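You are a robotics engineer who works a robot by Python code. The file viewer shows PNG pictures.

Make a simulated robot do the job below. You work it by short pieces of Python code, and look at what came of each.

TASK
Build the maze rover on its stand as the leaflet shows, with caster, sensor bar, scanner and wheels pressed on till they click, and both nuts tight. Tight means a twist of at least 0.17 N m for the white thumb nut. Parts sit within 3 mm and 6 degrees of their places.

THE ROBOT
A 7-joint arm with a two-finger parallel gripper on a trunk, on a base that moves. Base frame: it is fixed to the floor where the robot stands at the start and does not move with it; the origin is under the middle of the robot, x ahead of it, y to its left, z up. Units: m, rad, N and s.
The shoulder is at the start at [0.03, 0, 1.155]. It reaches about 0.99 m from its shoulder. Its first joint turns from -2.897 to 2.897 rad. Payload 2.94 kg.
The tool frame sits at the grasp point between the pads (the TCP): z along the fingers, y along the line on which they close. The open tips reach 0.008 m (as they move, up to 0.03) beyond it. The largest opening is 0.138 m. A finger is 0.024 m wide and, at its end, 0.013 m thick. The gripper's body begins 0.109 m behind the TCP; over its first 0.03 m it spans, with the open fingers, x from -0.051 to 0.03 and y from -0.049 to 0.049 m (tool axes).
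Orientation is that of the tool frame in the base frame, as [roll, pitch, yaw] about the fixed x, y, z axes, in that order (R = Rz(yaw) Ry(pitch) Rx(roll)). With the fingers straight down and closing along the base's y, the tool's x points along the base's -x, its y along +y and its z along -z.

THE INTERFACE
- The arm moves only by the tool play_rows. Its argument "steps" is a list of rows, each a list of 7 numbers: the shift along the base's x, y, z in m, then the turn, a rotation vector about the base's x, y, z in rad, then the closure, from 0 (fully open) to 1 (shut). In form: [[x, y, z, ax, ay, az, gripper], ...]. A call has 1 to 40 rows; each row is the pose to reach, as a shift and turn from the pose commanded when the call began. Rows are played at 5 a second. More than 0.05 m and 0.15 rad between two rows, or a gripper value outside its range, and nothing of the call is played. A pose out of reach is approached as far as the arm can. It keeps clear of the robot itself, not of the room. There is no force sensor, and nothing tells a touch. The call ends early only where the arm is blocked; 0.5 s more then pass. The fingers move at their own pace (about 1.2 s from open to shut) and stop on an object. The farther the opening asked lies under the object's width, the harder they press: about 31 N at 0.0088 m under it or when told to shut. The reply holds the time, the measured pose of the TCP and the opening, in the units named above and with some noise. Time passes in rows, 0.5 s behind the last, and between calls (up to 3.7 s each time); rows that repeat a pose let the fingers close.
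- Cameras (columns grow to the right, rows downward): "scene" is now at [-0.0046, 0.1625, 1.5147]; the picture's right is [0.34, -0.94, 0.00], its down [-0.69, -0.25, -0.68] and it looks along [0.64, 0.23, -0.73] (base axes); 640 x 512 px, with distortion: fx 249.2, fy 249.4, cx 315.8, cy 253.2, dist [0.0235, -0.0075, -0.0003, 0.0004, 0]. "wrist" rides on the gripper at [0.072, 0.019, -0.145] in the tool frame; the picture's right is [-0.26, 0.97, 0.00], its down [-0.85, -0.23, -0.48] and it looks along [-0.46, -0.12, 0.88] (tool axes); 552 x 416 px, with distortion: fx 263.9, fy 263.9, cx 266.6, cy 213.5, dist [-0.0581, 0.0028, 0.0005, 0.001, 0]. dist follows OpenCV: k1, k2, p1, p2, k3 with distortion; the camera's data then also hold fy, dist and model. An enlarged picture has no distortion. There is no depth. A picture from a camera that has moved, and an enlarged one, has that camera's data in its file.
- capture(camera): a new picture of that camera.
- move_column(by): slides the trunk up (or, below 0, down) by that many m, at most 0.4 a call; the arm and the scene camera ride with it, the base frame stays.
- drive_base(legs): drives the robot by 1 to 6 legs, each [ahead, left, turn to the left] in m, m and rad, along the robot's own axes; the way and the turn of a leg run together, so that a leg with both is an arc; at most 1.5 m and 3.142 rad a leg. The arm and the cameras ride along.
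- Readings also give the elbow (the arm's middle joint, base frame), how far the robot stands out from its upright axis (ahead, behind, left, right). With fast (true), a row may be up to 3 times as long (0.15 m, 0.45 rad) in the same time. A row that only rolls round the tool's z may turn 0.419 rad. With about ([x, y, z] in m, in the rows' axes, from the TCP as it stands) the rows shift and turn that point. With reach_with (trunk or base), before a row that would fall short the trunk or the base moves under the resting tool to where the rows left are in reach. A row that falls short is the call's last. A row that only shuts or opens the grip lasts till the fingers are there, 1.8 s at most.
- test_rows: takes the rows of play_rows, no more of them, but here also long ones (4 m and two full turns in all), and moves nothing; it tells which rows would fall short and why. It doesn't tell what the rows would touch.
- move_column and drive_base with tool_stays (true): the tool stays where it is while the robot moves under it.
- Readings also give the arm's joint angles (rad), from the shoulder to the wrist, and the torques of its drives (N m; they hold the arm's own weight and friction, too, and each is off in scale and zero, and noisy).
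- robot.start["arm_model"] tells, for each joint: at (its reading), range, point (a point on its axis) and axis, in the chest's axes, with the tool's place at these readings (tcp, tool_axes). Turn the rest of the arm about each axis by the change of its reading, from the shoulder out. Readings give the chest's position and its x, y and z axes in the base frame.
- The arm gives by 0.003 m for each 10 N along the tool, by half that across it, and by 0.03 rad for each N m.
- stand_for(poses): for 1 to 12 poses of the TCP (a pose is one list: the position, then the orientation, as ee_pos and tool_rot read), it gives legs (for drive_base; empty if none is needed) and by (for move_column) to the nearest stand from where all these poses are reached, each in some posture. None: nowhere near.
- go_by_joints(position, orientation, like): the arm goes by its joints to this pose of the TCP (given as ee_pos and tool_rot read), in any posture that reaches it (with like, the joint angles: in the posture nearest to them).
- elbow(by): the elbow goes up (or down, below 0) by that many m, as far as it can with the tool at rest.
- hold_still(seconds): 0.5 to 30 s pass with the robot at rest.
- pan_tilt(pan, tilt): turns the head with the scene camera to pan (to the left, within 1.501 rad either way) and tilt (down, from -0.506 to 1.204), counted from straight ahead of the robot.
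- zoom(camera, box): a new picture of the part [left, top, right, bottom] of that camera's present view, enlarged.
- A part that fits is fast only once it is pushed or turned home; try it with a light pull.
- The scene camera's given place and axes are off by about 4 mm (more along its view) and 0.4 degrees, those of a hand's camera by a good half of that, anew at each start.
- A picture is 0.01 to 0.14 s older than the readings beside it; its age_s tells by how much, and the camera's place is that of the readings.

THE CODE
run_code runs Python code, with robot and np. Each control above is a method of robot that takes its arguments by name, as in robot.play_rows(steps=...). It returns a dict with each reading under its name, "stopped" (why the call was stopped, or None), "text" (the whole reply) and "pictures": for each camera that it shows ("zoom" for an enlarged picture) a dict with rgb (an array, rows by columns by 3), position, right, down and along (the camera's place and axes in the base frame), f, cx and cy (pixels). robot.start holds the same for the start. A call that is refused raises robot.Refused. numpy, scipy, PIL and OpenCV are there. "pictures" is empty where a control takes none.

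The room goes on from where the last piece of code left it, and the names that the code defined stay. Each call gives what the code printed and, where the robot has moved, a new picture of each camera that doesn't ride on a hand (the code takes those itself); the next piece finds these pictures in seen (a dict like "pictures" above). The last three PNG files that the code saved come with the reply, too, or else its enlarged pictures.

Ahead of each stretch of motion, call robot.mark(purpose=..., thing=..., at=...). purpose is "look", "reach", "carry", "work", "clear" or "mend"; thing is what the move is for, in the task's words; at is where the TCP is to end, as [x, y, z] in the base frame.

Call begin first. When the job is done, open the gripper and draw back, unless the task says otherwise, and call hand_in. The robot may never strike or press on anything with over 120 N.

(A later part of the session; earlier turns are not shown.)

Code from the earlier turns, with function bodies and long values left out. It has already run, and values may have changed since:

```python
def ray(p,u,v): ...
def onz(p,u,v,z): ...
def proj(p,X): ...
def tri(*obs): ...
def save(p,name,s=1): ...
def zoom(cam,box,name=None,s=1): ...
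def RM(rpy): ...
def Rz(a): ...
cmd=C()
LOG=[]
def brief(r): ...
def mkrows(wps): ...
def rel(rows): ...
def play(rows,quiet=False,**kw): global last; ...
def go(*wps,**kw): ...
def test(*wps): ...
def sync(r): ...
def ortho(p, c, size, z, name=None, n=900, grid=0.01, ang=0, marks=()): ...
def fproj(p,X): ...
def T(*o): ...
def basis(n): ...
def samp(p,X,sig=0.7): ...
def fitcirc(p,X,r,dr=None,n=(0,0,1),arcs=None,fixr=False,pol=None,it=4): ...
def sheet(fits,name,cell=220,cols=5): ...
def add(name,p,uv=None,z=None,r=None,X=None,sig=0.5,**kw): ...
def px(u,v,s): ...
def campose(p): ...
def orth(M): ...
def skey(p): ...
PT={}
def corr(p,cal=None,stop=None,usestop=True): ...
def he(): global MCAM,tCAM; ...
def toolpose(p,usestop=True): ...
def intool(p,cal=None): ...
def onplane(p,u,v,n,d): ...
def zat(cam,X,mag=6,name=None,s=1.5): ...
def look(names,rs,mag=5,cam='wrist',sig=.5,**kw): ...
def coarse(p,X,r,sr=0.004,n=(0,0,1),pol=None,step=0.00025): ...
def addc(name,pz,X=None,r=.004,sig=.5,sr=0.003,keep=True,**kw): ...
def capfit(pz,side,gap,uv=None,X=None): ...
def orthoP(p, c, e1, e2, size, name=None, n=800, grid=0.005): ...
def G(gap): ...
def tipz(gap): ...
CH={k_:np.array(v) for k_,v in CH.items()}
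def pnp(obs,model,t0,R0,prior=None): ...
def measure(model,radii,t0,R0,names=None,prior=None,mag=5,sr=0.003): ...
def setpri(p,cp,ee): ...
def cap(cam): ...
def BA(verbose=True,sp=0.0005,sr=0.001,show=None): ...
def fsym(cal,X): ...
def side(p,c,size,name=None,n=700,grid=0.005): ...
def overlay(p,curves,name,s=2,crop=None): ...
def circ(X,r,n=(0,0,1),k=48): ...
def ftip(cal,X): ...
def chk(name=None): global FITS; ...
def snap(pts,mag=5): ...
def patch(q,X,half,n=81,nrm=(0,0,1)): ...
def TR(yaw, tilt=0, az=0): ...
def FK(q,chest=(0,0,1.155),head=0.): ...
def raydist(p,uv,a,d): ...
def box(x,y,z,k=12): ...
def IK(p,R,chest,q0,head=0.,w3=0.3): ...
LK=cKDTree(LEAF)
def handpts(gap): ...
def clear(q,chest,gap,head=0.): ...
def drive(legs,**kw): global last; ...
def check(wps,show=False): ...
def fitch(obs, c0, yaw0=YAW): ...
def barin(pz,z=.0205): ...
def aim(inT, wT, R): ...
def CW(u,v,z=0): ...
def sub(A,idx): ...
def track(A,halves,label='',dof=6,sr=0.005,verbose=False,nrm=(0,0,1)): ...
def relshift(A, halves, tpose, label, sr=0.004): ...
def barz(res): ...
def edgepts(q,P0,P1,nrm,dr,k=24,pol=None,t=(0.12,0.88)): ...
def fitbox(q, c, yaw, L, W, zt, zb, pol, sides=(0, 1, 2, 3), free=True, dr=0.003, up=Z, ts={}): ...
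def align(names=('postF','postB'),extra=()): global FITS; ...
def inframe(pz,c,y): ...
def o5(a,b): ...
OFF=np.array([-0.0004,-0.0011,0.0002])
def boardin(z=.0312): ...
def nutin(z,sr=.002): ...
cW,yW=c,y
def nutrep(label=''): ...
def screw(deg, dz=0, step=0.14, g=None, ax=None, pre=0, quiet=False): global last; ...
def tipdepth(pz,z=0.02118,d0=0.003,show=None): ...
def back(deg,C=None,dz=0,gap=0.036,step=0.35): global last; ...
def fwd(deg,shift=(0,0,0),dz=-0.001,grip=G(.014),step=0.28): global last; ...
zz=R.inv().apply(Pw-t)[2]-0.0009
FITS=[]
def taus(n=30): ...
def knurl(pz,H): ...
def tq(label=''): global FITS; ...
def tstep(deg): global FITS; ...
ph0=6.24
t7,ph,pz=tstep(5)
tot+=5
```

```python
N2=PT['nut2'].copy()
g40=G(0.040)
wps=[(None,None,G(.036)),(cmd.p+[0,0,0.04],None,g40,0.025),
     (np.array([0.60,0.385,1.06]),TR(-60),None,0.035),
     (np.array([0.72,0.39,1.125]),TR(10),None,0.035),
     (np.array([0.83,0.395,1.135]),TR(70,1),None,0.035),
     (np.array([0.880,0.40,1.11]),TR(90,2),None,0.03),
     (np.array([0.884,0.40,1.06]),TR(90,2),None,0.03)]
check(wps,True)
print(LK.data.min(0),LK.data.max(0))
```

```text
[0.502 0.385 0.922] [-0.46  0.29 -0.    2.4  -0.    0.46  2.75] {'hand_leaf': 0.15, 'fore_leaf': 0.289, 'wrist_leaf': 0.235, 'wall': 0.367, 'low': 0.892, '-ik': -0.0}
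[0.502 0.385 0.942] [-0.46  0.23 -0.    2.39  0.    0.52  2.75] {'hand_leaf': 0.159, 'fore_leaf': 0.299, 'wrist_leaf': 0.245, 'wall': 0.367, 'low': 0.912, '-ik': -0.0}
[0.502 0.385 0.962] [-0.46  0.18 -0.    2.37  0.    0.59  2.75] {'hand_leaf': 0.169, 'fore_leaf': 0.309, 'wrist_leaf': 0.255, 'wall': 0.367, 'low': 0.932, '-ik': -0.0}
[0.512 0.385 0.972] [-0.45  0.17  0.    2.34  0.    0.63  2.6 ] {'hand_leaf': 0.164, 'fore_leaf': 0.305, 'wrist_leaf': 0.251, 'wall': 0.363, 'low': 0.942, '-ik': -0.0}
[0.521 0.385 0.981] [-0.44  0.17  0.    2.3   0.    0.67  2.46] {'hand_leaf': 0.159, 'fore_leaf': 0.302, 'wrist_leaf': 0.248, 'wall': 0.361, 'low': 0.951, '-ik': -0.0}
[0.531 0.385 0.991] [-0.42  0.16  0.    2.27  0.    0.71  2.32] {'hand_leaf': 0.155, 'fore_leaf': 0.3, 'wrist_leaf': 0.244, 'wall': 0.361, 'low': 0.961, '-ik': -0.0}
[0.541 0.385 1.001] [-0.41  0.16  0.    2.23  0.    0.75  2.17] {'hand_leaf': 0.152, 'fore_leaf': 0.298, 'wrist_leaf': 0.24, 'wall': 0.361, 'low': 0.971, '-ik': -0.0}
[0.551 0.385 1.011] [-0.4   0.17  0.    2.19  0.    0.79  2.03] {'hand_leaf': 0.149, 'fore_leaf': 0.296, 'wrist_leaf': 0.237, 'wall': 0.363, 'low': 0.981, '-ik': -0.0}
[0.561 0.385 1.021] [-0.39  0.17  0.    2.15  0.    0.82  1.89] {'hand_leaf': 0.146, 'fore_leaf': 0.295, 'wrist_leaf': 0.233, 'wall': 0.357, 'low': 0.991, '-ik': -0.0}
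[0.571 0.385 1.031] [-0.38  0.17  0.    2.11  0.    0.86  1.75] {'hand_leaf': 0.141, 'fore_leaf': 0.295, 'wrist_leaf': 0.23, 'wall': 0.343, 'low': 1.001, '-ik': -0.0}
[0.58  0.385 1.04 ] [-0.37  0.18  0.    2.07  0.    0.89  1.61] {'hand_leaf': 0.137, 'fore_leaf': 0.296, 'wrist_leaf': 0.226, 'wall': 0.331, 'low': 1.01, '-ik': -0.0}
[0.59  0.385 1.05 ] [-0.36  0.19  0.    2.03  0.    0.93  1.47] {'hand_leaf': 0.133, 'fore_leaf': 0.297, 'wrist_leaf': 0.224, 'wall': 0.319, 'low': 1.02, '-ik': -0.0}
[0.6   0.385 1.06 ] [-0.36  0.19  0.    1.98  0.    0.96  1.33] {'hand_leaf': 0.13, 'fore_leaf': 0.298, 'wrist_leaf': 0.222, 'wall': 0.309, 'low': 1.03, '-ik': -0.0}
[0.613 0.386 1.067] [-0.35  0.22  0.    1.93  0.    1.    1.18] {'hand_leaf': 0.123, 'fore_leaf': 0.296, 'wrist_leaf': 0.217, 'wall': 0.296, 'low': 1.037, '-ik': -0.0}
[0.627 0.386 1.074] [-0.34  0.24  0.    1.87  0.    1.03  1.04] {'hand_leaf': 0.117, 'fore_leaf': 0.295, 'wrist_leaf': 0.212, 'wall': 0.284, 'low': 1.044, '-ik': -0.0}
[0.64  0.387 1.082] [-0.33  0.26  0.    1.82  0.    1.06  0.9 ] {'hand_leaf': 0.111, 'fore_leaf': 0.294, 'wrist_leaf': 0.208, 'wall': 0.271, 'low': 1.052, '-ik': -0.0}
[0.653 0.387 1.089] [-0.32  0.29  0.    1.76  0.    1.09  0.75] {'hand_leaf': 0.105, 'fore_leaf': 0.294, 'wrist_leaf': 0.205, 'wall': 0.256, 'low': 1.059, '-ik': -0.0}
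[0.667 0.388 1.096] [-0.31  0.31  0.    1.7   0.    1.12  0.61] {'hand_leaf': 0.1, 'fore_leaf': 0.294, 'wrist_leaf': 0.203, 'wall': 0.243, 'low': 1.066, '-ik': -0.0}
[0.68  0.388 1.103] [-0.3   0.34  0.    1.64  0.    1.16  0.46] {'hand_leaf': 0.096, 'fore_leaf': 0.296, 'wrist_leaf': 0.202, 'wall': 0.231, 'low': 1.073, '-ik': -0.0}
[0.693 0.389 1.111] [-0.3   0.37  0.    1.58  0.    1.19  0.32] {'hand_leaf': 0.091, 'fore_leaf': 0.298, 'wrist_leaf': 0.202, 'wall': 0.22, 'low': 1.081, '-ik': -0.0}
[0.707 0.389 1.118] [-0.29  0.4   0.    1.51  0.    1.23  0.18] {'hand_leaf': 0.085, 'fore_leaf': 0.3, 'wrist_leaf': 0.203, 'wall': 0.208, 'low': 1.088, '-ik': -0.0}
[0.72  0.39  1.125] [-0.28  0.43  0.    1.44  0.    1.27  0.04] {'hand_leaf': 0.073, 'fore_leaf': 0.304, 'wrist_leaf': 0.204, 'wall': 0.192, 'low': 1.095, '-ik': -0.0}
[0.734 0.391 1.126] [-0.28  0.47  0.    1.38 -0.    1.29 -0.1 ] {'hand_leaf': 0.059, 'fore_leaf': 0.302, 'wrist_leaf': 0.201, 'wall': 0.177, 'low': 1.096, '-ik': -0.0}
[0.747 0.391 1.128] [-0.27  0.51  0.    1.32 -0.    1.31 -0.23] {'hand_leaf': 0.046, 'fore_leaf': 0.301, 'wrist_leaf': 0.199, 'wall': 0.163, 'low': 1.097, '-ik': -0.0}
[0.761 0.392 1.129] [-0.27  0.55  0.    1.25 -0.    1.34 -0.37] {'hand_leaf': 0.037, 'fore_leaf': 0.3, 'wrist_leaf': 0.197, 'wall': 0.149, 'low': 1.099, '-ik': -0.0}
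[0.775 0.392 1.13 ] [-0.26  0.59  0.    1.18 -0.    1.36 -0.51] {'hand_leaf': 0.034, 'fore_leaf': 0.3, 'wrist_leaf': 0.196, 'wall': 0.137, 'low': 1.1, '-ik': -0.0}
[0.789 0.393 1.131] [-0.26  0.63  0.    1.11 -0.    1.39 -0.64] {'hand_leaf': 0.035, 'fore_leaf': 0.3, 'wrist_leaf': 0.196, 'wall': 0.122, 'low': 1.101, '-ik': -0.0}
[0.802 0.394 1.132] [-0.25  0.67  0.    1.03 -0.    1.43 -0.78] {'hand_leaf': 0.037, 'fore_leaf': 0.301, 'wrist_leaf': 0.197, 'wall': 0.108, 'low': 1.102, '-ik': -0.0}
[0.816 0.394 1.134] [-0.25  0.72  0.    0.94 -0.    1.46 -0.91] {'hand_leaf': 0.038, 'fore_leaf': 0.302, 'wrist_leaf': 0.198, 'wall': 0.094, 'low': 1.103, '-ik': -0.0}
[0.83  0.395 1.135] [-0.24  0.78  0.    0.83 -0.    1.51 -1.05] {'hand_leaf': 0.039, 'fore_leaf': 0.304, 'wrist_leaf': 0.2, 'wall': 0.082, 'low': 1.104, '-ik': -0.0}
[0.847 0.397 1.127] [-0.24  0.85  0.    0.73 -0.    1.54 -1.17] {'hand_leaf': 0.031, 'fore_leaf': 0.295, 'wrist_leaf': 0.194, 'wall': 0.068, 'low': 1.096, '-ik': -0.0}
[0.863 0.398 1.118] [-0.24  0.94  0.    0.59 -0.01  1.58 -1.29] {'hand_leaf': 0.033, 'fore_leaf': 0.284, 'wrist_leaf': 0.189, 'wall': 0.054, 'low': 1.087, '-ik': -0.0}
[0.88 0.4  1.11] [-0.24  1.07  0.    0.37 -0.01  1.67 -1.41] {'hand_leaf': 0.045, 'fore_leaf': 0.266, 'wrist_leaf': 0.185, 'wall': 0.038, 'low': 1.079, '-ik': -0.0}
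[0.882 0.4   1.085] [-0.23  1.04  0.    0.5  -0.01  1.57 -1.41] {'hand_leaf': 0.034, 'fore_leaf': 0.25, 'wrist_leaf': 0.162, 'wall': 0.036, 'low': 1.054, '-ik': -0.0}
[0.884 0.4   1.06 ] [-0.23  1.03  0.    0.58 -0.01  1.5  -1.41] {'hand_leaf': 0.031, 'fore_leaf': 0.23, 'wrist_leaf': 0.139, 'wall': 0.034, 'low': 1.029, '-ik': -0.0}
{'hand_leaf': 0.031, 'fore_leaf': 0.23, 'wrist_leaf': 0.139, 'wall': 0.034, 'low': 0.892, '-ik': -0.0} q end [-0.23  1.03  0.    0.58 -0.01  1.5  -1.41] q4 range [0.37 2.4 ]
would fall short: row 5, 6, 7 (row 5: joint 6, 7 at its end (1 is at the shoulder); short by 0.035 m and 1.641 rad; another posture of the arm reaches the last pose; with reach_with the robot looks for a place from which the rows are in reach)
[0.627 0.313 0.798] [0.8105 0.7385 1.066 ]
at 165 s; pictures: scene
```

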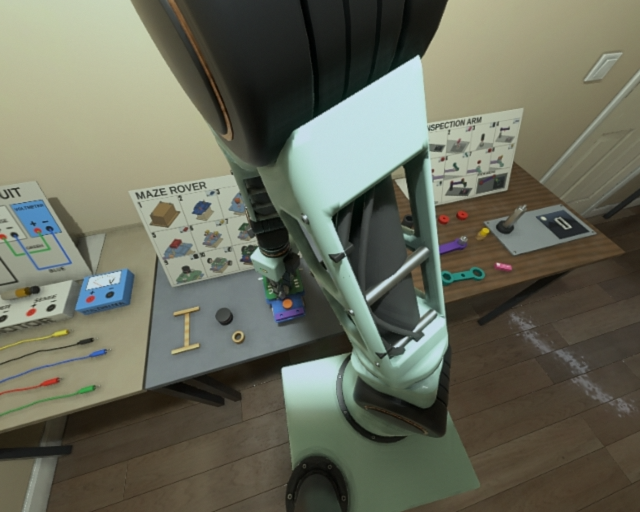

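```python
def rel(rows):
    out=[]; prev=np.zeros(3)
    for p,R,g in rows:
        v=(R*cmd.R.inv()).as_rotvec(); n=np.linalg.norm(v)
        if n>1e-6:
            c=[v+2*np.pi*k*v/n for k in (-1,0,1)]; v=min(c,key=lambda x:np.linalg.norm(x-prev))
        prev=v; out.append([*map(float,p-cmd.p),*map(float,v),float(np.clip(g,0,1))])
    return out
wps=[(None,None,G(.036)),(cmd.p+[0,0,0.035],None,g40,0.02),
     (np.array([0.58,0.33,0.99]),TR(-70),None,0.035),
     (np.array([0.70,0.245,1.0]),TR(0),None,0.035),
     (np.array([0.82,0.22,0.99]),TR(65,1),None,0.035),
     (np.array([0.882,0.26,0.97]),TR(90,2),None,0.03),
     (np.array([0.888,0.36,0.93]),TR(90,2),None,0.03)]
check(wps,True)
```

```text
[0.502 0.385 0.922] [-0.46  0.29 -0.    2.4  -0.    0.46  2.75] {'hand_leaf': 0.15, 'fore_leaf': 0.289, 'wrist_leaf': 0.235, 'wall': 0.367, 'low': 0.892, '-ik': -0.0}
[0.502 0.385 0.939] [-0.46  0.24 -0.    2.39  0.    0.52  2.75] {'hand_leaf': 0.158, 'fore_leaf': 0.297, 'wrist_leaf': 0.244, 'wall': 0.367, 'low': 0.909, '-ik': -0.0}
[0.502 0.385 0.957] [-0.46  0.19 -0.    2.38  0.    0.57  2.75] {'hand_leaf': 0.166, 'fore_leaf': 0.306, 'wrist_leaf': 0.252, 'wall': 0.367, 'low': 0.927, '-ik': -0.0}
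[0.51  0.379 0.96 ] [-0.43  0.19  0.    2.36  0.    0.59  2.59] {'hand_leaf': 0.16, 'fore_leaf': 0.301, 'wrist_leaf': 0.247, 'wall': 0.365, 'low': 0.93, '-ik': -0.0}
[0.519 0.373 0.964] [-0.41  0.19  0.    2.34  0.    0.61  2.44] {'hand_leaf': 0.153, 'fore_leaf': 0.296, 'wrist_leaf': 0.242, 'wall': 0.364, 'low': 0.934, '-ik': -0.0}
[0.528 0.367 0.968] [-0.38  0.2   0.    2.32  0.    0.63  2.28] {'hand_leaf': 0.148, 'fore_leaf': 0.29, 'wrist_leaf': 0.236, 'wall': 0.364, 'low': 0.938, '-ik': -0.0}
[0.537 0.36  0.972] [-0.35  0.2   0.    2.3   0.    0.64  2.13] {'hand_leaf': 0.142, 'fore_leaf': 0.286, 'wrist_leaf': 0.231, 'wall': 0.366, 'low': 0.942, '-ik': -0.0}
[0.545 0.354 0.975] [-0.33  0.2   0.    2.28  0.    0.66  1.98] {'hand_leaf': 0.138, 'fore_leaf': 0.281, 'wrist_leaf': 0.226, 'wall': 0.369, 'low': 0.945, '-ik': -0.0}
[0.554 0.348 0.979] [-0.3   0.21  0.    2.25  0.    0.68  1.83] {'hand_leaf': 0.133, 'fore_leaf': 0.276, 'wrist_leaf': 0.221, 'wall': 0.365, 'low': 0.949, '-ik': -0.0}
[0.563 0.342 0.983] [-0.28  0.22  0.    2.23  0.    0.7   1.68] {'hand_leaf': 0.127, 'fore_leaf': 0.272, 'wrist_leaf': 0.215, 'wall': 0.355, 'low': 0.953, '-ik': -0.0}
[0.571 0.336 0.986] [-0.26  0.22  0.    2.2   0.    0.71  1.53] {'hand_leaf': 0.121, 'fore_leaf': 0.268, 'wrist_leaf': 0.21, 'wall': 0.344, 'low': 0.956, '-ik': -0.0}
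[0.58 0.33 0.99] [-0.24  0.23  0.    2.18  0.    0.73  1.39] {'hand_leaf': 0.116, 'fore_leaf': 0.264, 'wrist_leaf': 0.205, 'wall': 0.334, 'low': 0.96, '-ik': -0.0}
[0.593 0.321 0.991] [-0.2   0.25  0.    2.14  0.    0.75  1.22] {'hand_leaf': 0.106, 'fore_leaf': 0.255, 'wrist_leaf': 0.194, 'wall': 0.32, 'low': 0.961, '-ik': -0.0}
[0.607 0.311 0.992] [-0.17  0.28  0.    2.1   0.    0.76  1.05] {'hand_leaf': 0.096, 'fore_leaf': 0.246, 'wrist_leaf': 0.184, 'wall': 0.308, 'low': 0.962, '-ik': -0.0}
[0.62  0.302 0.993] [-0.15  0.3   0.    2.06  0.    0.78  0.89] {'hand_leaf': 0.087, 'fore_leaf': 0.238, 'wrist_leaf': 0.174, 'wall': 0.296, 'low': 0.963, '-ik': -0.0}
[0.633 0.292 0.994] [-0.12  0.32  0.    2.02  0.    0.8   0.73] {'hand_leaf': 0.079, 'fore_leaf': 0.231, 'wrist_leaf': 0.164, 'wall': 0.285, 'low': 0.964, '-ik': -0.0}
[0.647 0.283 0.996] [-0.09  0.35  0.    1.98  0.    0.81  0.56] {'hand_leaf': 0.071, 'fore_leaf': 0.225, 'wrist_leaf': 0.155, 'wall': 0.271, 'low': 0.966, '-ik': -0.0}
[0.66  0.273 0.997] [-0.07  0.38  0.    1.93  0.    0.83  0.4 ] {'hand_leaf': 0.064, 'fore_leaf': 0.219, 'wrist_leaf': 0.146, 'wall': 0.258, 'low': 0.967, '-ik': -0.0}
[0.673 0.264 0.998] [-0.05  0.4   0.    1.89  0.    0.85  0.25] {'hand_leaf': 0.059, 'fore_leaf': 0.214, 'wrist_leaf': 0.139, 'wall': 0.246, 'low': 0.968, '-ik': -0.0}
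[0.687 0.254 0.999] [-0.03  0.43  0.    1.84  0.    0.87  0.09] {'hand_leaf': 0.056, 'fore_leaf': 0.211, 'wrist_leaf': 0.134, 'wall': 0.236, 'low': 0.969, '-ik': -0.0}
[0.7   0.245 1.   ] [-0.01  0.46  0.    1.79  0.    0.9  -0.07] {'hand_leaf': 0.056, 'fore_leaf': 0.208, 'wrist_leaf': 0.129, 'wall': 0.226, 'low': 0.97, '-ik': -0.0}
[0.713 0.242 0.999] [-0.    0.49  0.    1.74 -0.    0.91 -0.2 ] {'hand_leaf': 0.052, 'fore_leaf': 0.202, 'wrist_leaf': 0.122, 'wall': 0.21, 'low': 0.969, '-ik': -0.0}
[0.727 0.239 0.998] [ 0.    0.52  0.    1.69 -0.    0.93 -0.33] {'hand_leaf': 0.049, 'fore_leaf': 0.197, 'wrist_leaf': 0.115, 'wall': 0.196, 'low': 0.968, '-ik': -0.0}
[0.74  0.237 0.997] [ 0.01  0.55  0.    1.64 -0.    0.94 -0.46] {'hand_leaf': 0.047, 'fore_leaf': 0.193, 'wrist_leaf': 0.109, 'wall': 0.182, 'low': 0.966, '-ik': -0.0}
[0.753 0.234 0.996] [ 0.01  0.59  0.    1.58 -0.    0.96 -0.59] {'hand_leaf': 0.046, 'fore_leaf': 0.19, 'wrist_leaf': 0.104, 'wall': 0.169, 'low': 0.965, '-ik': -0.0}
[0.767 0.231 0.994] [ 0.02  0.62  0.    1.53 -0.    0.98 -0.72] {'hand_leaf': 0.047, 'fore_leaf': 0.187, 'wrist_leaf': 0.101, 'wall': 0.157, 'low': 0.964, '-ik': -0.0}
[0.78  0.228 0.993] [ 0.02  0.66  0.    1.47 -0.    1.   -0.85] {'hand_leaf': 0.05, 'fore_leaf': 0.185, 'wrist_leaf': 0.098, 'wall': 0.144, 'low': 0.963, '-ik': -0.0}
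[0.793 0.226 0.992] [ 0.03  0.69  0.    1.41 -0.    1.02 -0.98] {'hand_leaf': 0.055, 'fore_leaf': 0.183, 'wrist_leaf': 0.097, 'wall': 0.13, 'low': 0.962, '-ik': -0.0}
[0.807 0.223 0.991] [ 0.03  0.73  0.    1.35  0.    1.05 -1.11] {'hand_leaf': 0.058, 'fore_leaf': 0.183, 'wrist_leaf': 0.097, 'wall': 0.116, 'low': 0.961, '-ik': -0.0}
[0.82 0.22 0.99] [ 0.04  0.76  0.    1.28  0.    1.07 -1.25] {'hand_leaf': 0.06, 'fore_leaf': 0.183, 'wrist_leaf': 0.098, 'wall': 0.104, 'low': 0.959, '-ik': -0.0}
[0.835 0.23  0.985] [ 0.02  0.81  0.    1.21  0.    1.1  -1.34] {'hand_leaf': 0.051, 'fore_leaf': 0.175, 'wrist_leaf': 0.089, 'wall': 0.089, 'low': 0.954, '-ik': -0.0}
[0.851 0.24  0.98 ] [ 0.    0.86  0.    1.13  0.    1.12 -1.43] {'hand_leaf': 0.045, 'fore_leaf': 0.168, 'wrist_leaf': 0.082, 'wall': 0.075, 'low': 0.949, '-ik': -0.0}
[0.866 0.25  0.975] [-0.01  0.92  0.    1.05  0.    1.15 -1.52] {'hand_leaf': 0.042, 'fore_leaf': 0.162, 'wrist_leaf': 0.078, 'wall': 0.061, 'low': 0.944, '-ik': -0.0}
[0.882 0.26  0.97 ] [-0.03  0.97  0.    0.95  0.    1.18 -1.62] {'hand_leaf': 0.041, 'fore_leaf': 0.159, 'wrist_leaf': 0.076, 'wall': 0.046, 'low': 0.939, '-ik': -0.0}
[0.884 0.285 0.96 ] [-0.06  1.    0.    0.94  0.    1.17 -1.58] {'hand_leaf': 0.021, 'fore_leaf': 0.143, 'wrist_leaf': 0.059, 'wall': 0.043, 'low': 0.929, '-ik': -0.0}
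[0.885 0.31  0.95 ] [-0.1   1.02  0.    0.92 -0.    1.17 -1.54] {'hand_leaf': 0.021, 'fore_leaf': 0.131, 'wrist_leaf': 0.047, 'wall': 0.04, 'low': 0.919, '-ik': -0.0}
[0.887 0.335 0.94 ] [-0.14  1.05  0.    0.89 -0.    1.17 -1.5 ] {'hand_leaf': 0.024, 'fore_leaf': 0.122, 'wrist_leaf': 0.042, 'wall': 0.036, 'low': 0.909, '-ik': -0.0}
[0.888 0.36  0.93 ] [-0.17  1.08  0.    0.85 -0.    1.17 -1.47] {'hand_leaf': 0.026, 'fore_leaf': 0.114, 'wrist_leaf': 0.04, 'wall': 0.033, 'low': 0.899, '-ik': -0.0}
{'hand_leaf': 0.021, 'fore_leaf': 0.114, 'wrist_leaf': 0.04, 'wall': 0.033, 'low': 0.892, '-ik': -0.0} q end [-0.17  1.08  0.    0.85 -0.    1.17 -1.47] q4 range [0.85 2.4 ]
every row is in reach
at 165 s; pictures: scene
```

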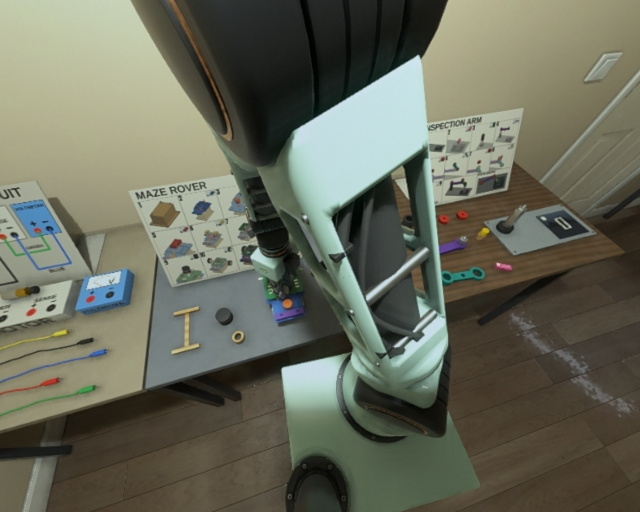

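```python
robot.mark(purpose='clear',thing='thumb nut',at=[float(v) for v in cmd.p+[0,0,0.035]])
go((None,None,G(.036)),quiet=True)
W=cap('wrist'); tp,tR=toolpose(W); zat('wrist',tp+tR.apply([0,0,.025]),4,'n1.png',1.2)
robot.mark(purpose='reach',thing='second thumb nut',at=[0.886,0.245,0.97])
wps=[(cmd.p+[0,0,0.035],None,g40,0.02),
     (np.array([0.58,0.33,0.99]),TR(-70),None,0.035,.149),
     (np.array([0.70,0.24,1.0]),TR(0),None,0.035,.149),
     (np.array([0.82,0.21,0.99]),TR(65,1),None,0.035,.149),
     (np.array([0.886,0.245,0.97]),TR(90,2),None,0.03,.149)]
go(*wps)
W=cap('wrist'); save(W,'w.png',2)
```

```text
t 172.9 pos [0.8873, 0.2439, 0.9701] err mm [ 1.3 -1.1  0.1] rot err deg [0.05 0.08 0.09] gap 0.0395 stopped None
   q [0.04, 0.991, 0.096, 0.913, -0.082, 1.206, -1.606] tau [-0.82, -23.65, 0.17, -8.46, -0.07, 0.0, 0.06]
   extra {"joints allow a turn about the tool's z of": [5.061, -1.571]}
at 173 s; pictures: scene, n1.png, w.png
```

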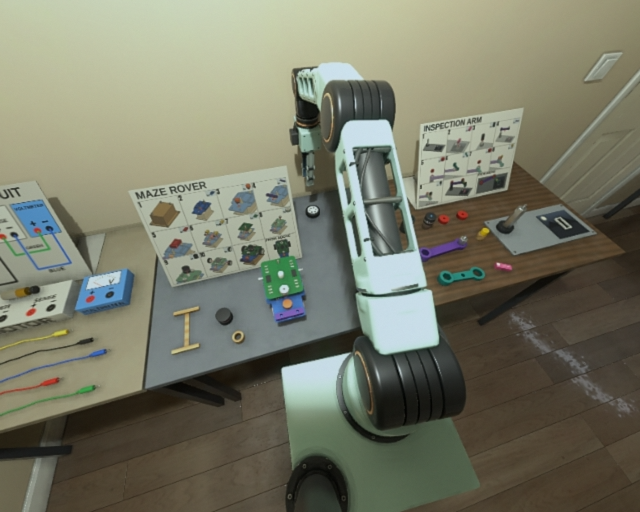

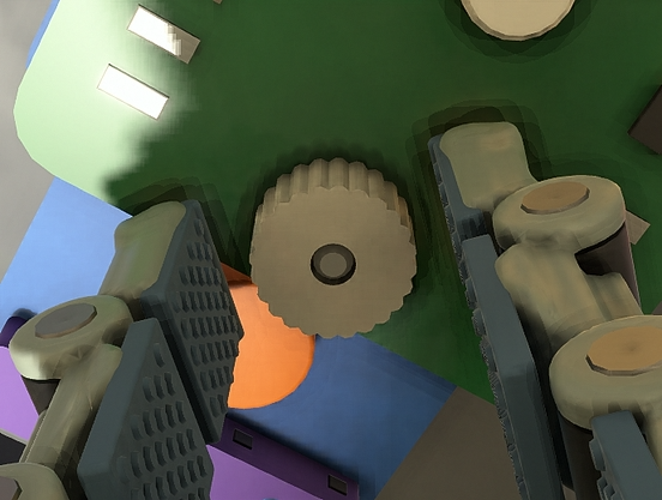

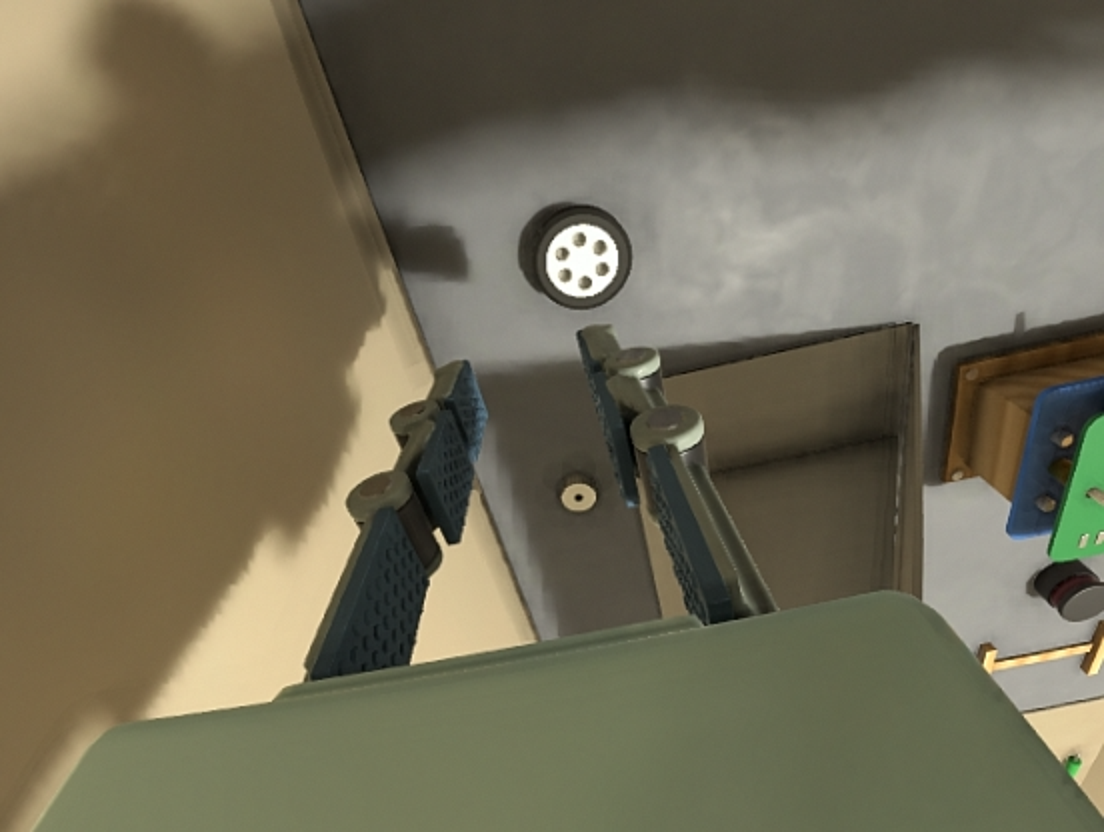

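```python
FITS=[]
f=addc('nut2',zat('wrist',PT['nut2'],6,'z.png'),r=.00338,sr=.005); print(f['X'],f['r'])
fw=addc('wh2',zat('wrist',PT['wh2'],5,'z2.png'),r=.0196,sr=.005); print(fw['X'],fw['r'])
sheet(FITS,'f.png'); Wwh2=W
```

```text
[0.8865 0.3996 0.8112] 0.003370433576063259
[0.8601 0.233  0.8208] 0.019785856396327885
at 173 s; pictures: z.png, z2.png, f.png
```

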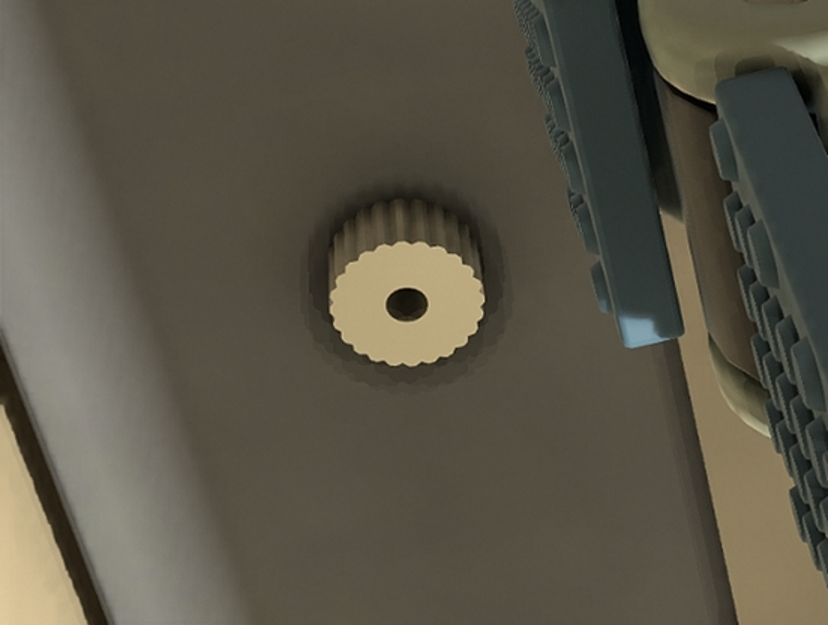

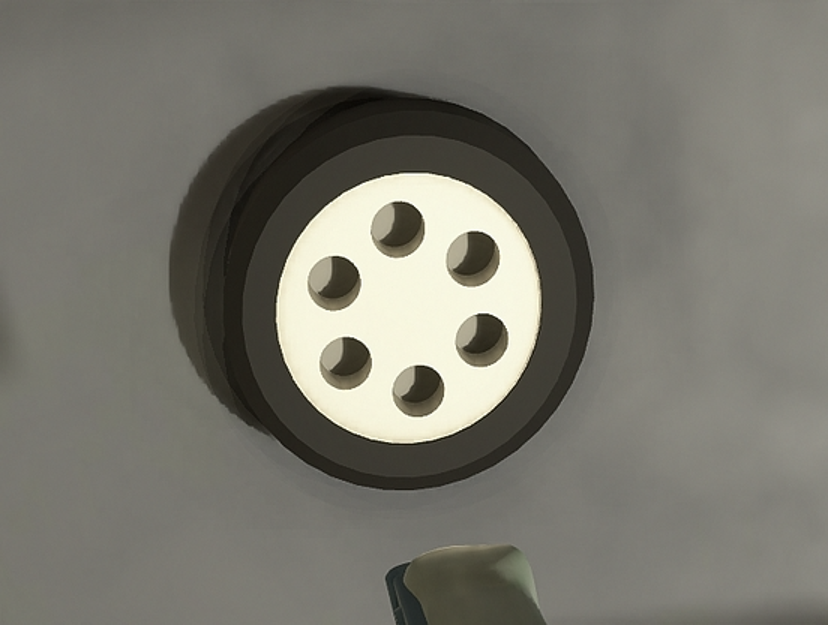

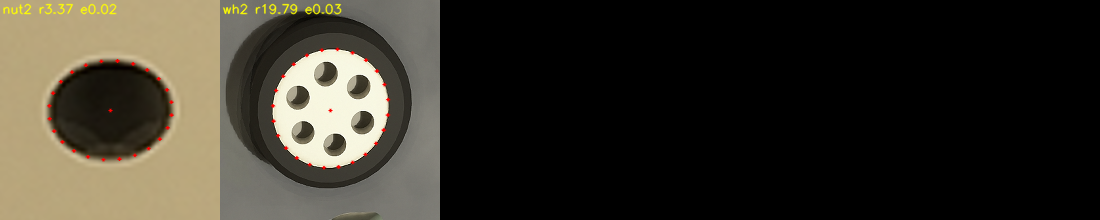

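```python
Rg=TR(90,2); N2=np.array([0.8863,0.400,0.8118])
pg=aim([0,0,0.0212],N2,Rg)-OFF; print(pg)
wps=[(np.array([0.890,0.31,0.94]),Rg,None,0.025),(np.array([0.888,0.385,0.885]),Rg,None,0.025),(pg+[0,0,0.022],Rg,None,0.015)]
check(wps+[(pg,Rg,None)],True)
```

```text
[0.886  0.401  0.8328]
[0.887 0.267 0.96 ] [-0.03  1.01  0.    0.91  0.    1.19 -1.61] {'hand_leaf': 0.036, 'fore_leaf': 0.149, 'wrist_leaf': 0.07, 'wall': 0.041, 'low': 0.929, '-ik': -0.0}
[0.889 0.288 0.95 ] [-0.07  1.03  0.    0.9   0.    1.18 -1.58] {'hand_leaf': 0.024, 'fore_leaf': 0.136, 'wrist_leaf': 0.055, 'wall': 0.038, 'low': 0.919, '-ik': -0.0}
[0.89 0.31 0.94] [-0.1   1.05  0.    0.88 -0.    1.17 -1.54] {'hand_leaf': 0.025, 'fore_leaf': 0.124, 'wrist_leaf': 0.046, 'wall': 0.035, 'low': 0.909, '-ik': -0.0}
[0.89  0.329 0.926] [-0.13  1.08  0.    0.87 -0.    1.16 -1.52] {'hand_leaf': 0.025, 'fore_leaf': 0.111, 'wrist_leaf': 0.038, 'wall': 0.034, 'low': 0.895, '-ik': -0.0}
[0.889 0.348 0.912] [-0.15  1.1   0.    0.86 -0.    1.14 -1.49] {'hand_leaf': 0.026, 'fore_leaf': 0.098, 'wrist_leaf': 0.034, 'wall': 0.033, 'low': 0.881, '-ik': -0.0}
[0.889 0.366 0.899] [-0.18  1.13  0.    0.84 -0.    1.13 -1.46] {'hand_leaf': 0.026, 'fore_leaf': 0.086, 'wrist_leaf': 0.033, 'wall': 0.032, 'low': 0.868, '-ik': -0.0}
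[0.888 0.385 0.885] [-0.21  1.17  0.    0.82 -0.01  1.12 -1.43] {'hand_leaf': 0.03, 'fore_leaf': 0.074, 'wrist_leaf': 0.034, 'wall': 0.031, 'low': 0.854, '-ik': -0.0}
[0.887 0.39  0.875] [-0.22  1.18  0.    0.81 -0.01  1.11 -1.42] {'hand_leaf': 0.035, 'fore_leaf': 0.065, 'wrist_leaf': 0.033, 'wall': 0.032, 'low': 0.844, '-ik': -0.0}
[0.887 0.396 0.865] [-0.23  1.2   0.    0.8  -0.01  1.1  -1.42] {'hand_leaf': 0.039, 'fore_leaf': 0.057, 'wrist_leaf': 0.032, 'wall': 0.032, 'low': 0.834, '-ik': -0.0}
[0.886 0.401 0.855] [-0.23  1.22  0.    0.8  -0.01  1.09 -1.41] {'hand_leaf': 0.044, 'fore_leaf': 0.048, 'wrist_leaf': 0.032, 'wall': 0.032, 'low': 0.824, '-ik': -0.0}
[0.886 0.401 0.833] [-0.23  1.26  0.    0.78 -0.01  1.06 -1.41] {'hand_leaf': 0.055, 'fore_leaf': 0.029, 'wrist_leaf': 0.031, 'wall': 0.032, 'low': 0.802, '-ik': -0.0}
{'hand_leaf': 0.024, 'fore_leaf': 0.029, 'wrist_leaf': 0.031, 'wall': 0.031, 'low': 0.802, '-ik': -0.0} q end [-0.23  1.26  0.    0.78 -0.01  1.06 -1.41] q4 range [0.78 0.91]
every row is in reach
at 173 s; pictures: scene
```

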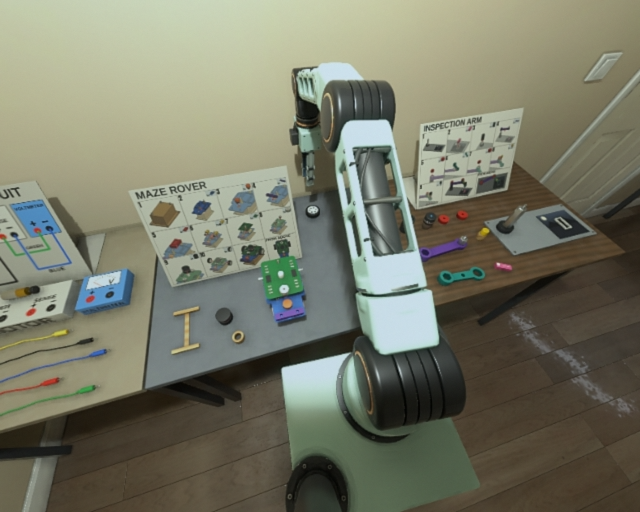

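```python
robot.mark(purpose='reach',thing='second thumb nut',at=[float(v) for v in pg])
go(*wps)
W=cap('wrist'); save(W,'w.png',1.5); tp,tR=toolpose(W)
FITS=[]
f=addc('nut2',zat('wrist',PT['nut2'],6,'z.png'),X=N2,r=.00338,sr=.004,keep=False); print(f['X'],f['r'],'in tool',np.round(tR.inv().apply(f['X']-tp)*1e3,2),tp)
zat('scene',np.array([0.85,0.38,1.07]),4,'s.png',1.3)
```

```text
t 175.8 pos [0.8873, 0.4003, 0.8542] err mm [ 1.3 -0.7 -0.6] rot err deg [0.05 0.08 0.09] gap 0.0395 stopped None
   q [-0.197, 1.22, 0.094, 0.798, -0.103, 1.093, -1.372] tau [-0.71, -25.93, 0.67, -7.56, -0.04, -0.01, -0.01]
   extra {"joints allow a turn about the tool's z of": [4.712, -1.745]}
[0.8859 0.3991 0.8118] 0.00337146634780433 in tool [ 1.09  1.59 42.69] [0.886  0.4001 0.8545]
at 176 s; pictures: scene, w.png, z.png, s.png
```

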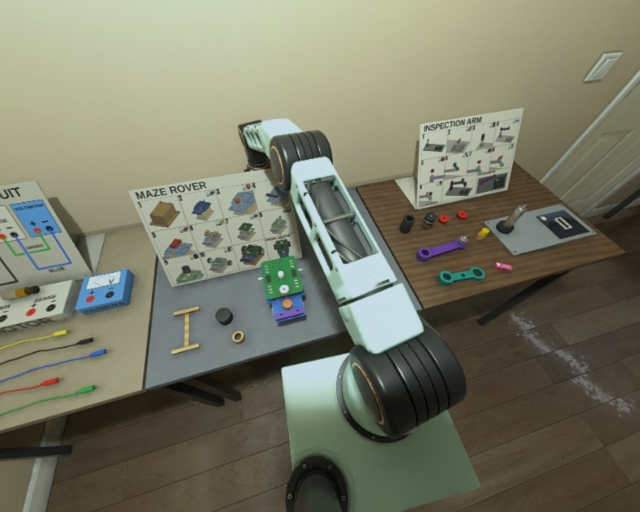

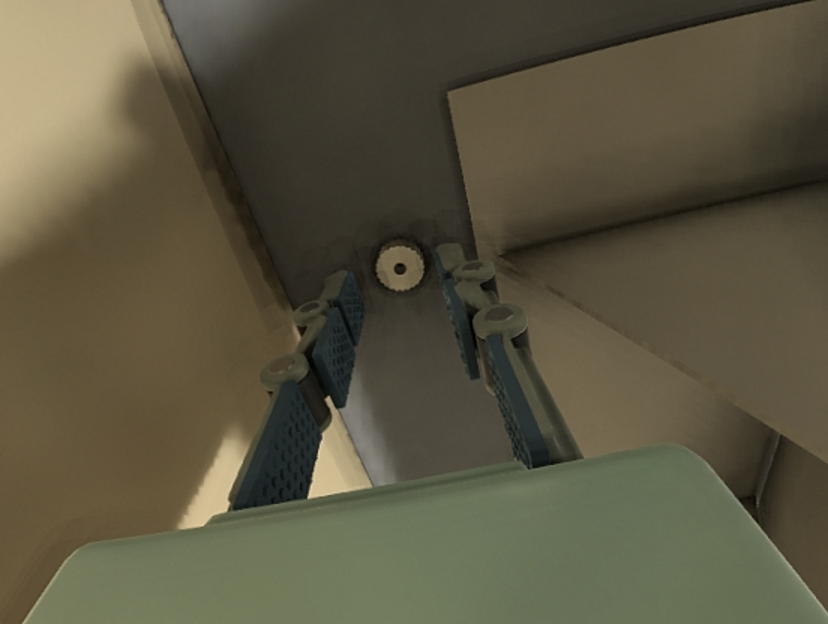

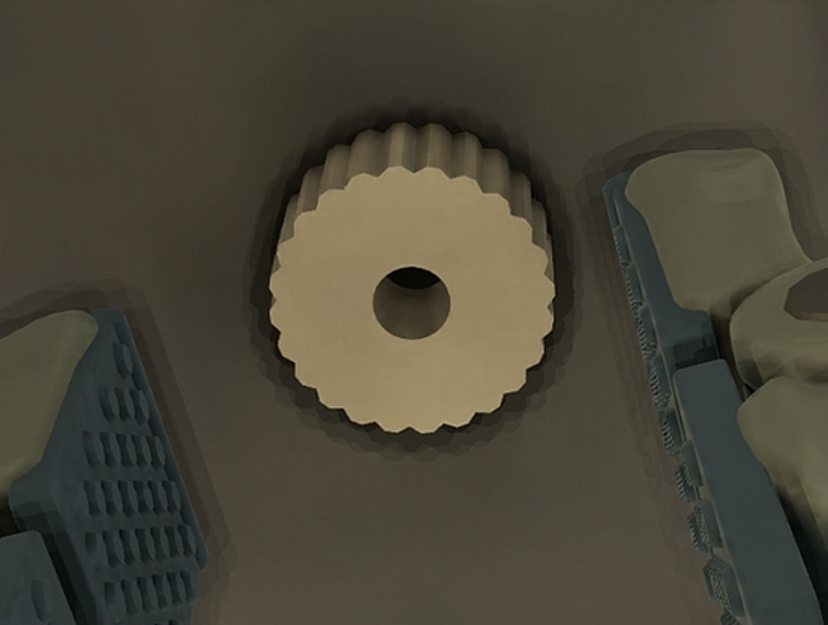

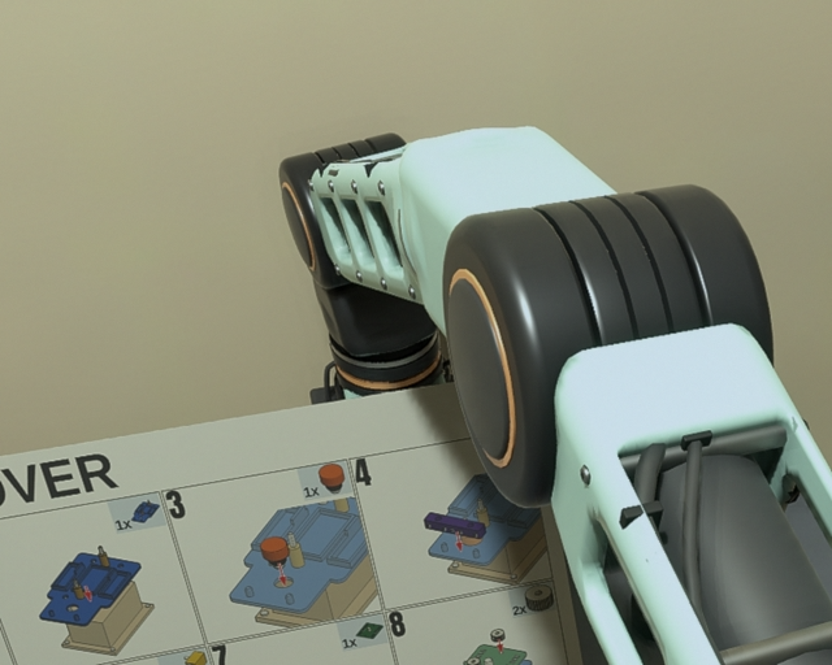

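```python
d=tR.apply(np.array([1.0,1.3,21.4])*1e-3); print(d)
go((cmd.p+d*[1,1,.6],None,G(.036),0.015),(cmd.p+d,None,None,0.006),(None,None,G(.014)),(None,None,None))
FITS=[]; nu,pz=nutin(0.0212); save(pz,'z.png',1.5)
```

```text
[-0.0005 -0.001  -0.0214]
t 177.6 pos [0.8858, 0.3994, 0.8332] err mm [ 0.4 -0.6 -0.2] rot err deg [0.05 0.08 0.09] gap 0.0253 stopped None
   q [-0.195, 1.253, 0.094, 0.794, -0.106, 1.065, -1.372] tau [-0.76, -24.96, 0.34, -7.62, -0.05, -0.06, -0.02]
   extra {"joints allow a turn about the tool's z of": [4.712, -1.745]}
nut hole in tool [-0.46  0.1  21.2 ] r 3.364
at 178 s; pictures: scene, z.png
```

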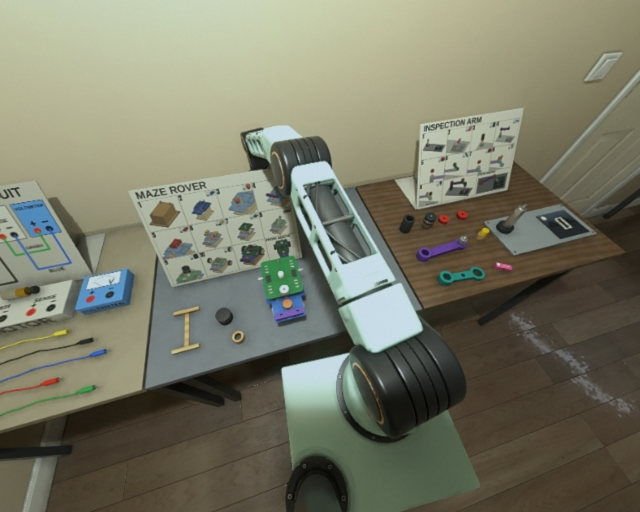

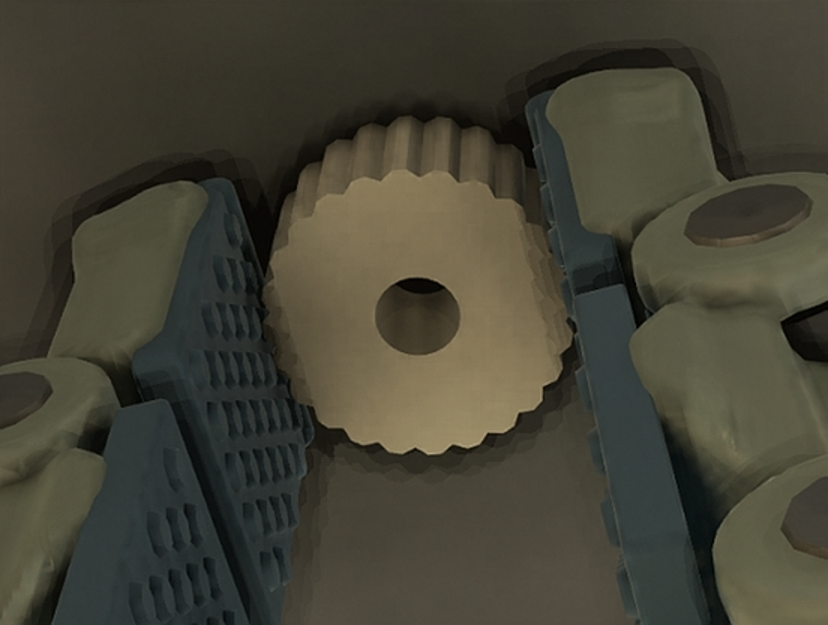

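```python
Pw=cW+Rz(yW).apply(CH['postB']); print(Pw)
Rn=TR(197); nu2=nu.copy()
ph=aim(nu2+[0,0,0.012],Pw+[0,0,0.004],Rn)+[0.0003,0.0015,0]; print(ph)
wps=[(cmd.p+[0,0,0.025],None,None,0.0125),(np.array([0.888,0.385,0.885]),Rg,None,0.025),(np.array([0.890,0.31,0.94]),Rg,None,0.025),(np.array([0.884,0.245,0.965]),Rg,None,0.03),
     (np.array([0.82,0.205,0.975]),TR(105,1),None,0.03),(np.array([0.72,0.21,0.98]),TR(135),None,0.03),(np.array([0.62,0.29,0.98]),TR(170),None,0.03),
     (ph+[0,-0.015,0.03],TR(193),None,0.025),(ph+[0,0,0.012],Rn,None,0.012),(ph,Rn,None,0.006)]
check(wps,True)
```

```text
[0.597  0.3894 0.9015]
[0.5977 0.3912 0.9387]
[0.885 0.4   0.846] [-0.23  1.23  0.    0.8  -0.01  1.08 -1.41] {'hand_leaf': 0.048, 'fore_leaf': 0.04, 'wrist_leaf': 0.031, 'wall': 0.035, 'low': 0.816, '-ik': -0.0}
[0.885 0.4   0.858] [-0.23  1.21 -0.    0.8  -0.01  1.09 -1.41] {'hand_leaf': 0.042, 'fore_leaf': 0.051, 'wrist_leaf': 0.031, 'wall': 0.035, 'low': 0.829, '-ik': -0.0}
[0.887 0.393 0.872] [-0.22  1.19 -0.    0.81 -0.01  1.11 -1.42] {'hand_leaf': 0.036, 'fore_leaf': 0.062, 'wrist_leaf': 0.033, 'wall': 0.035, 'low': 0.842, '-ik': -0.0}
[0.888 0.385 0.885] [-0.21  1.17 -0.    0.82 -0.01  1.13 -1.43] {'hand_leaf': 0.03, 'fore_leaf': 0.074, 'wrist_leaf': 0.034, 'wall': 0.034, 'low': 0.856, '-ik': -0.0}
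[0.889 0.366 0.899] [-0.18  1.13 -0.    0.84 -0.    1.13 -1.46] {'hand_leaf': 0.026, 'fore_leaf': 0.086, 'wrist_leaf': 0.033, 'wall': 0.035, 'low': 0.869, '-ik': -0.0}
[0.889 0.348 0.912] [-0.15  1.1  -0.    0.86 -0.    1.14 -1.49] {'hand_leaf': 0.026, 'fore_leaf': 0.098, 'wrist_leaf': 0.034, 'wall': 0.036, 'low': 0.883, '-ik': -0.0}
[0.89  0.329 0.926] [-0.13  1.08 -0.    0.87 -0.    1.16 -1.52] {'hand_leaf': 0.025, 'fore_leaf': 0.111, 'wrist_leaf': 0.038, 'wall': 0.037, 'low': 0.897, '-ik': -0.0}
[0.89 0.31 0.94] [-0.1   1.05 -0.    0.88 -0.    1.17 -1.54] {'hand_leaf': 0.025, 'fore_leaf': 0.124, 'wrist_leaf': 0.046, 'wall': 0.038, 'low': 0.911, '-ik': -0.0}
[0.888 0.288 0.948] [-0.07  1.03 -0.    0.9   0.    1.17 -1.58] {'hand_leaf': 0.023, 'fore_leaf': 0.134, 'wrist_leaf': 0.054, 'wall': 0.041, 'low': 0.919, '-ik': -0.0}
[0.886 0.267 0.957] [-0.03  1.01 -0.    0.92  0.    1.18 -1.61] {'hand_leaf': 0.036, 'fore_leaf': 0.146, 'wrist_leaf': 0.067, 'wall': 0.045, 'low': 0.927, '-ik': -0.0}
[0.884 0.245 0.965] [-0.    0.99 -0.    0.93  0.    1.19 -1.64] {'hand_leaf': 0.051, 'fore_leaf': 0.16, 'wrist_leaf': 0.083, 'wall': 0.048, 'low': 0.936, '-ik': -0.0}
[0.863 0.232 0.968] [ 0.02  0.91  0.    1.07  0.    1.13 -1.75] {'hand_leaf': 0.05, 'fore_leaf': 0.163, 'wrist_leaf': 0.084, 'wall': 0.067, 'low': 0.939, '-ik': -0.0}
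[0.841 0.218 0.972] [ 0.04  0.85  0.    1.18  0.    1.09 -1.86] {'hand_leaf': 0.06, 'fore_leaf': 0.169, 'wrist_leaf': 0.09, 'wall': 0.087, 'low': 0.942, '-ik': -0.0}
[0.82  0.205 0.975] [ 0.06  0.79  0.    1.29  0.    1.05 -1.97] {'hand_leaf': 0.067, 'fore_leaf': 0.178, 'wrist_leaf': 0.1, 'wall': 0.107, 'low': 0.946, '-ik': -0.0}
[0.795 0.206 0.976] [ 0.06  0.72  0.    1.41  0.    1.   -2.1 ] {'hand_leaf': 0.066, 'fore_leaf': 0.179, 'wrist_leaf': 0.101, 'wall': 0.13, 'low': 0.947, '-ik': -0.0}
[0.77  0.208 0.978] [ 0.06  0.66  0.    1.52  0.    0.96 -2.23] {'hand_leaf': 0.068, 'fore_leaf': 0.183, 'wrist_leaf': 0.106, 'wall': 0.153, 'low': 0.948, '-ik': -0.0}
[0.745 0.209 0.979] [ 0.07  0.6   0.    1.62  0.    0.92 -2.36] {'hand_leaf': 0.076, 'fore_leaf': 0.189, 'wrist_leaf': 0.114, 'wall': 0.176, 'low': 0.95, '-ik': -0.0}
[0.72 0.21 0.98] [ 0.07  0.54  0.    1.72  0.    0.89 -2.49] {'hand_leaf': 0.077, 'fore_leaf': 0.197, 'wrist_leaf': 0.126, 'wall': 0.19, 'low': 0.951, '-ik': -0.0}
[0.7   0.226 0.98 ] [ 0.03  0.49  0.    1.8   0.    0.85 -2.59] {'hand_leaf': 0.072, 'fore_leaf': 0.199, 'wrist_leaf': 0.128, 'wall': 0.201, 'low': 0.951, '-ik': -0.0}
[0.68  0.242 0.98 ] [ 0.    0.45  0.    1.88  0.    0.82 -2.68] {'hand_leaf': 0.069, 'fore_leaf': 0.203, 'wrist_leaf': 0.133, 'wall': 0.213, 'low': 0.951, '-ik': -0.0}
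[0.66  0.258 0.98 ] [-0.03  0.4   0.    1.95  0.    0.79 -2.76] {'hand_leaf': 0.073, 'fore_leaf': 0.21, 'wrist_leaf': 0.143, 'wall': 0.226, 'low': 0.951, '-ik': -0.0}
[0.64  0.274 0.98 ] [-0.07  0.36  0.    2.01  0.    0.77 -2.84] {'hand_leaf': 0.081, 'fore_leaf': 0.219, 'wrist_leaf': 0.155, 'wall': 0.241, 'low': 0.951, '-ik': -0.0}
[0.62 0.29 0.98] [-0.12  0.32  0.    2.08  0.    0.74 -2.92] {'hand_leaf': 0.096, 'fore_leaf': 0.23, 'wrist_leaf': 0.168, 'wall': 0.257, 'low': 0.951, '-ik': -0.0}
[0.614 0.312 0.977] [-0.17  0.32  0.    2.09  0.    0.73 -2.97] {'hand_leaf': 0.1, 'fore_leaf': 0.23, 'wrist_leaf': 0.17, 'wall': 0.26, 'low': 0.948, '-ik': -0.0}
[0.609 0.333 0.974] [-0.2   0.32  0.03  2.09 -0.01  0.72 -3.  ] {'hand_leaf': 0.103, 'fore_leaf': 0.232, 'wrist_leaf': 0.172, 'wall': 0.262, 'low': 0.946, '-ik': -0.0}
[0.603 0.355 0.972] [-0.16  0.33  0.13  2.1  -0.07  0.72 -3.  ] {'hand_leaf': 0.103, 'fore_leaf': 0.233, 'wrist_leaf': 0.174, 'wall': 0.263, 'low': 0.943, '-ik': -0.002}
[0.598 0.376 0.969] [-0.14  0.35  0.23  2.09 -0.12  0.71 -3.  ] {'hand_leaf': 0.104, 'fore_leaf': 0.234, 'wrist_leaf': 0.176, 'wall': 0.265, 'low': 0.94, '-ik': -0.002}
[0.598 0.384 0.96 ] [-0.14  0.37  0.24  2.09 -0.14  0.69 -3.  ] {'hand_leaf': 0.098, 'fore_leaf': 0.228, 'wrist_leaf': 0.171, 'wall': 0.264, 'low': 0.931, '-ik': -0.002}
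[0.598 0.391 0.951] [-0.15  0.4   0.26  2.09 -0.16  0.68 -3.  ] {'hand_leaf': 0.093, 'fore_leaf': 0.222, 'wrist_leaf': 0.166, 'wall': 0.263, 'low': 0.922, '-ik': -0.002}
[0.598 0.391 0.945] [-0.16  0.41  0.24  2.09 -0.16  0.66 -3.  ] {'hand_leaf': 0.09, 'fore_leaf': 0.218, 'wrist_leaf': 0.163, 'wall': 0.263, 'low': 0.916, '-ik': -0.002}
[0.598 0.391 0.939] [-0.17  0.42  0.23  2.09 -0.16  0.64 -3.  ] {'hand_leaf': 0.087, 'fore_leaf': 0.215, 'wrist_leaf': 0.16, 'wall': 0.263, 'low': 0.91, '-ik': -0.002}
{'hand_leaf': 0.023, 'fore_leaf': 0.04, 'wrist_leaf': 0.031, 'wall': 0.034, 'low': 0.816, '-ik': -0.002} q end [-0.17  0.42  0.23  2.09 -0.16  0.64 -3.  ] q4 range [0.8 2.1]
every row is in reach
at 178 s; pictures: scene
```

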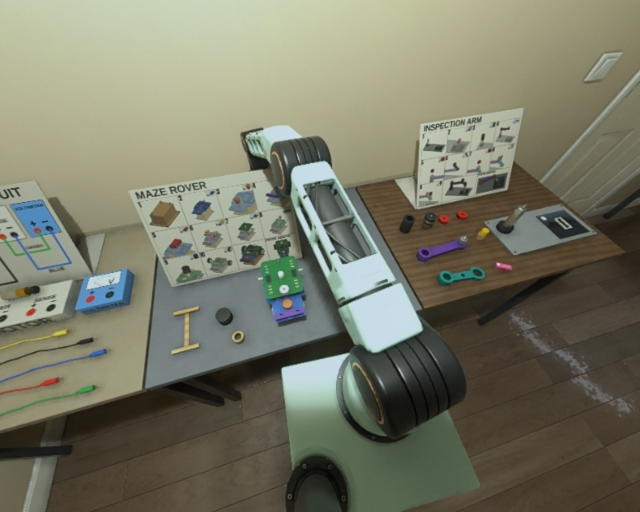

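```python
Rn=TR(192); ph=aim(nu2+[0,0,0.012],Pw+[0,0,0.004],Rn)+[0.0003,0.0015,0]
wps=wps[:6]+[(np.array([0.62,0.29,0.98]),TR(165),None,0.03),(ph+[0,-0.015,0.03],TR(188),None,0.025),(ph+[0,0,0.012],Rn,None,0.012),(ph,Rn,None,0.006)]
robot.mark(purpose='carry',thing='second thumb nut',at=[float(v) for v in ph])
go(*wps)
W,c,y=align(('barA','barB')); save(W,'w.png',2)
tp,tR=toolpose(W); P=c+Rz(y).apply(CH['postB'])
print(np.round(c,4),np.degrees(y),'post in tool',np.round(tR.inv().apply(P-tp)*1e3,2))
nu,pz=nutin(0.0212); save(pz,'z.png',1.5); sheet(FITS,'f.png')
```

```text
t 184.2 pos [0.5974, 0.3899, 0.9382] err mm [-0.3 -1.2 -0.5] rot err deg [ 0.11  0.15 -0.1 ] gap 0.0253 stopped None
   q [0.072, 0.461, 0.515, 2.096, -0.358, 0.67, -2.738] tau [0.1, -14.58, 1.79, -4.95, -0.04, -0.11, -0.07]
   extra {"joints allow a turn about the tool's z of": [6.283, -0.873]}
res [ 0.2 -0.  -0.2  0. ]
[0.55   0.3866 0.864 ] 3.5887810049316626 post in tool [ 0.46  0.39 37.08]
nut hole in tool [-0.46  0.12 21.2 ] r 3.361
at 184 s; pictures: scene, w.png, z.png, f.png
```

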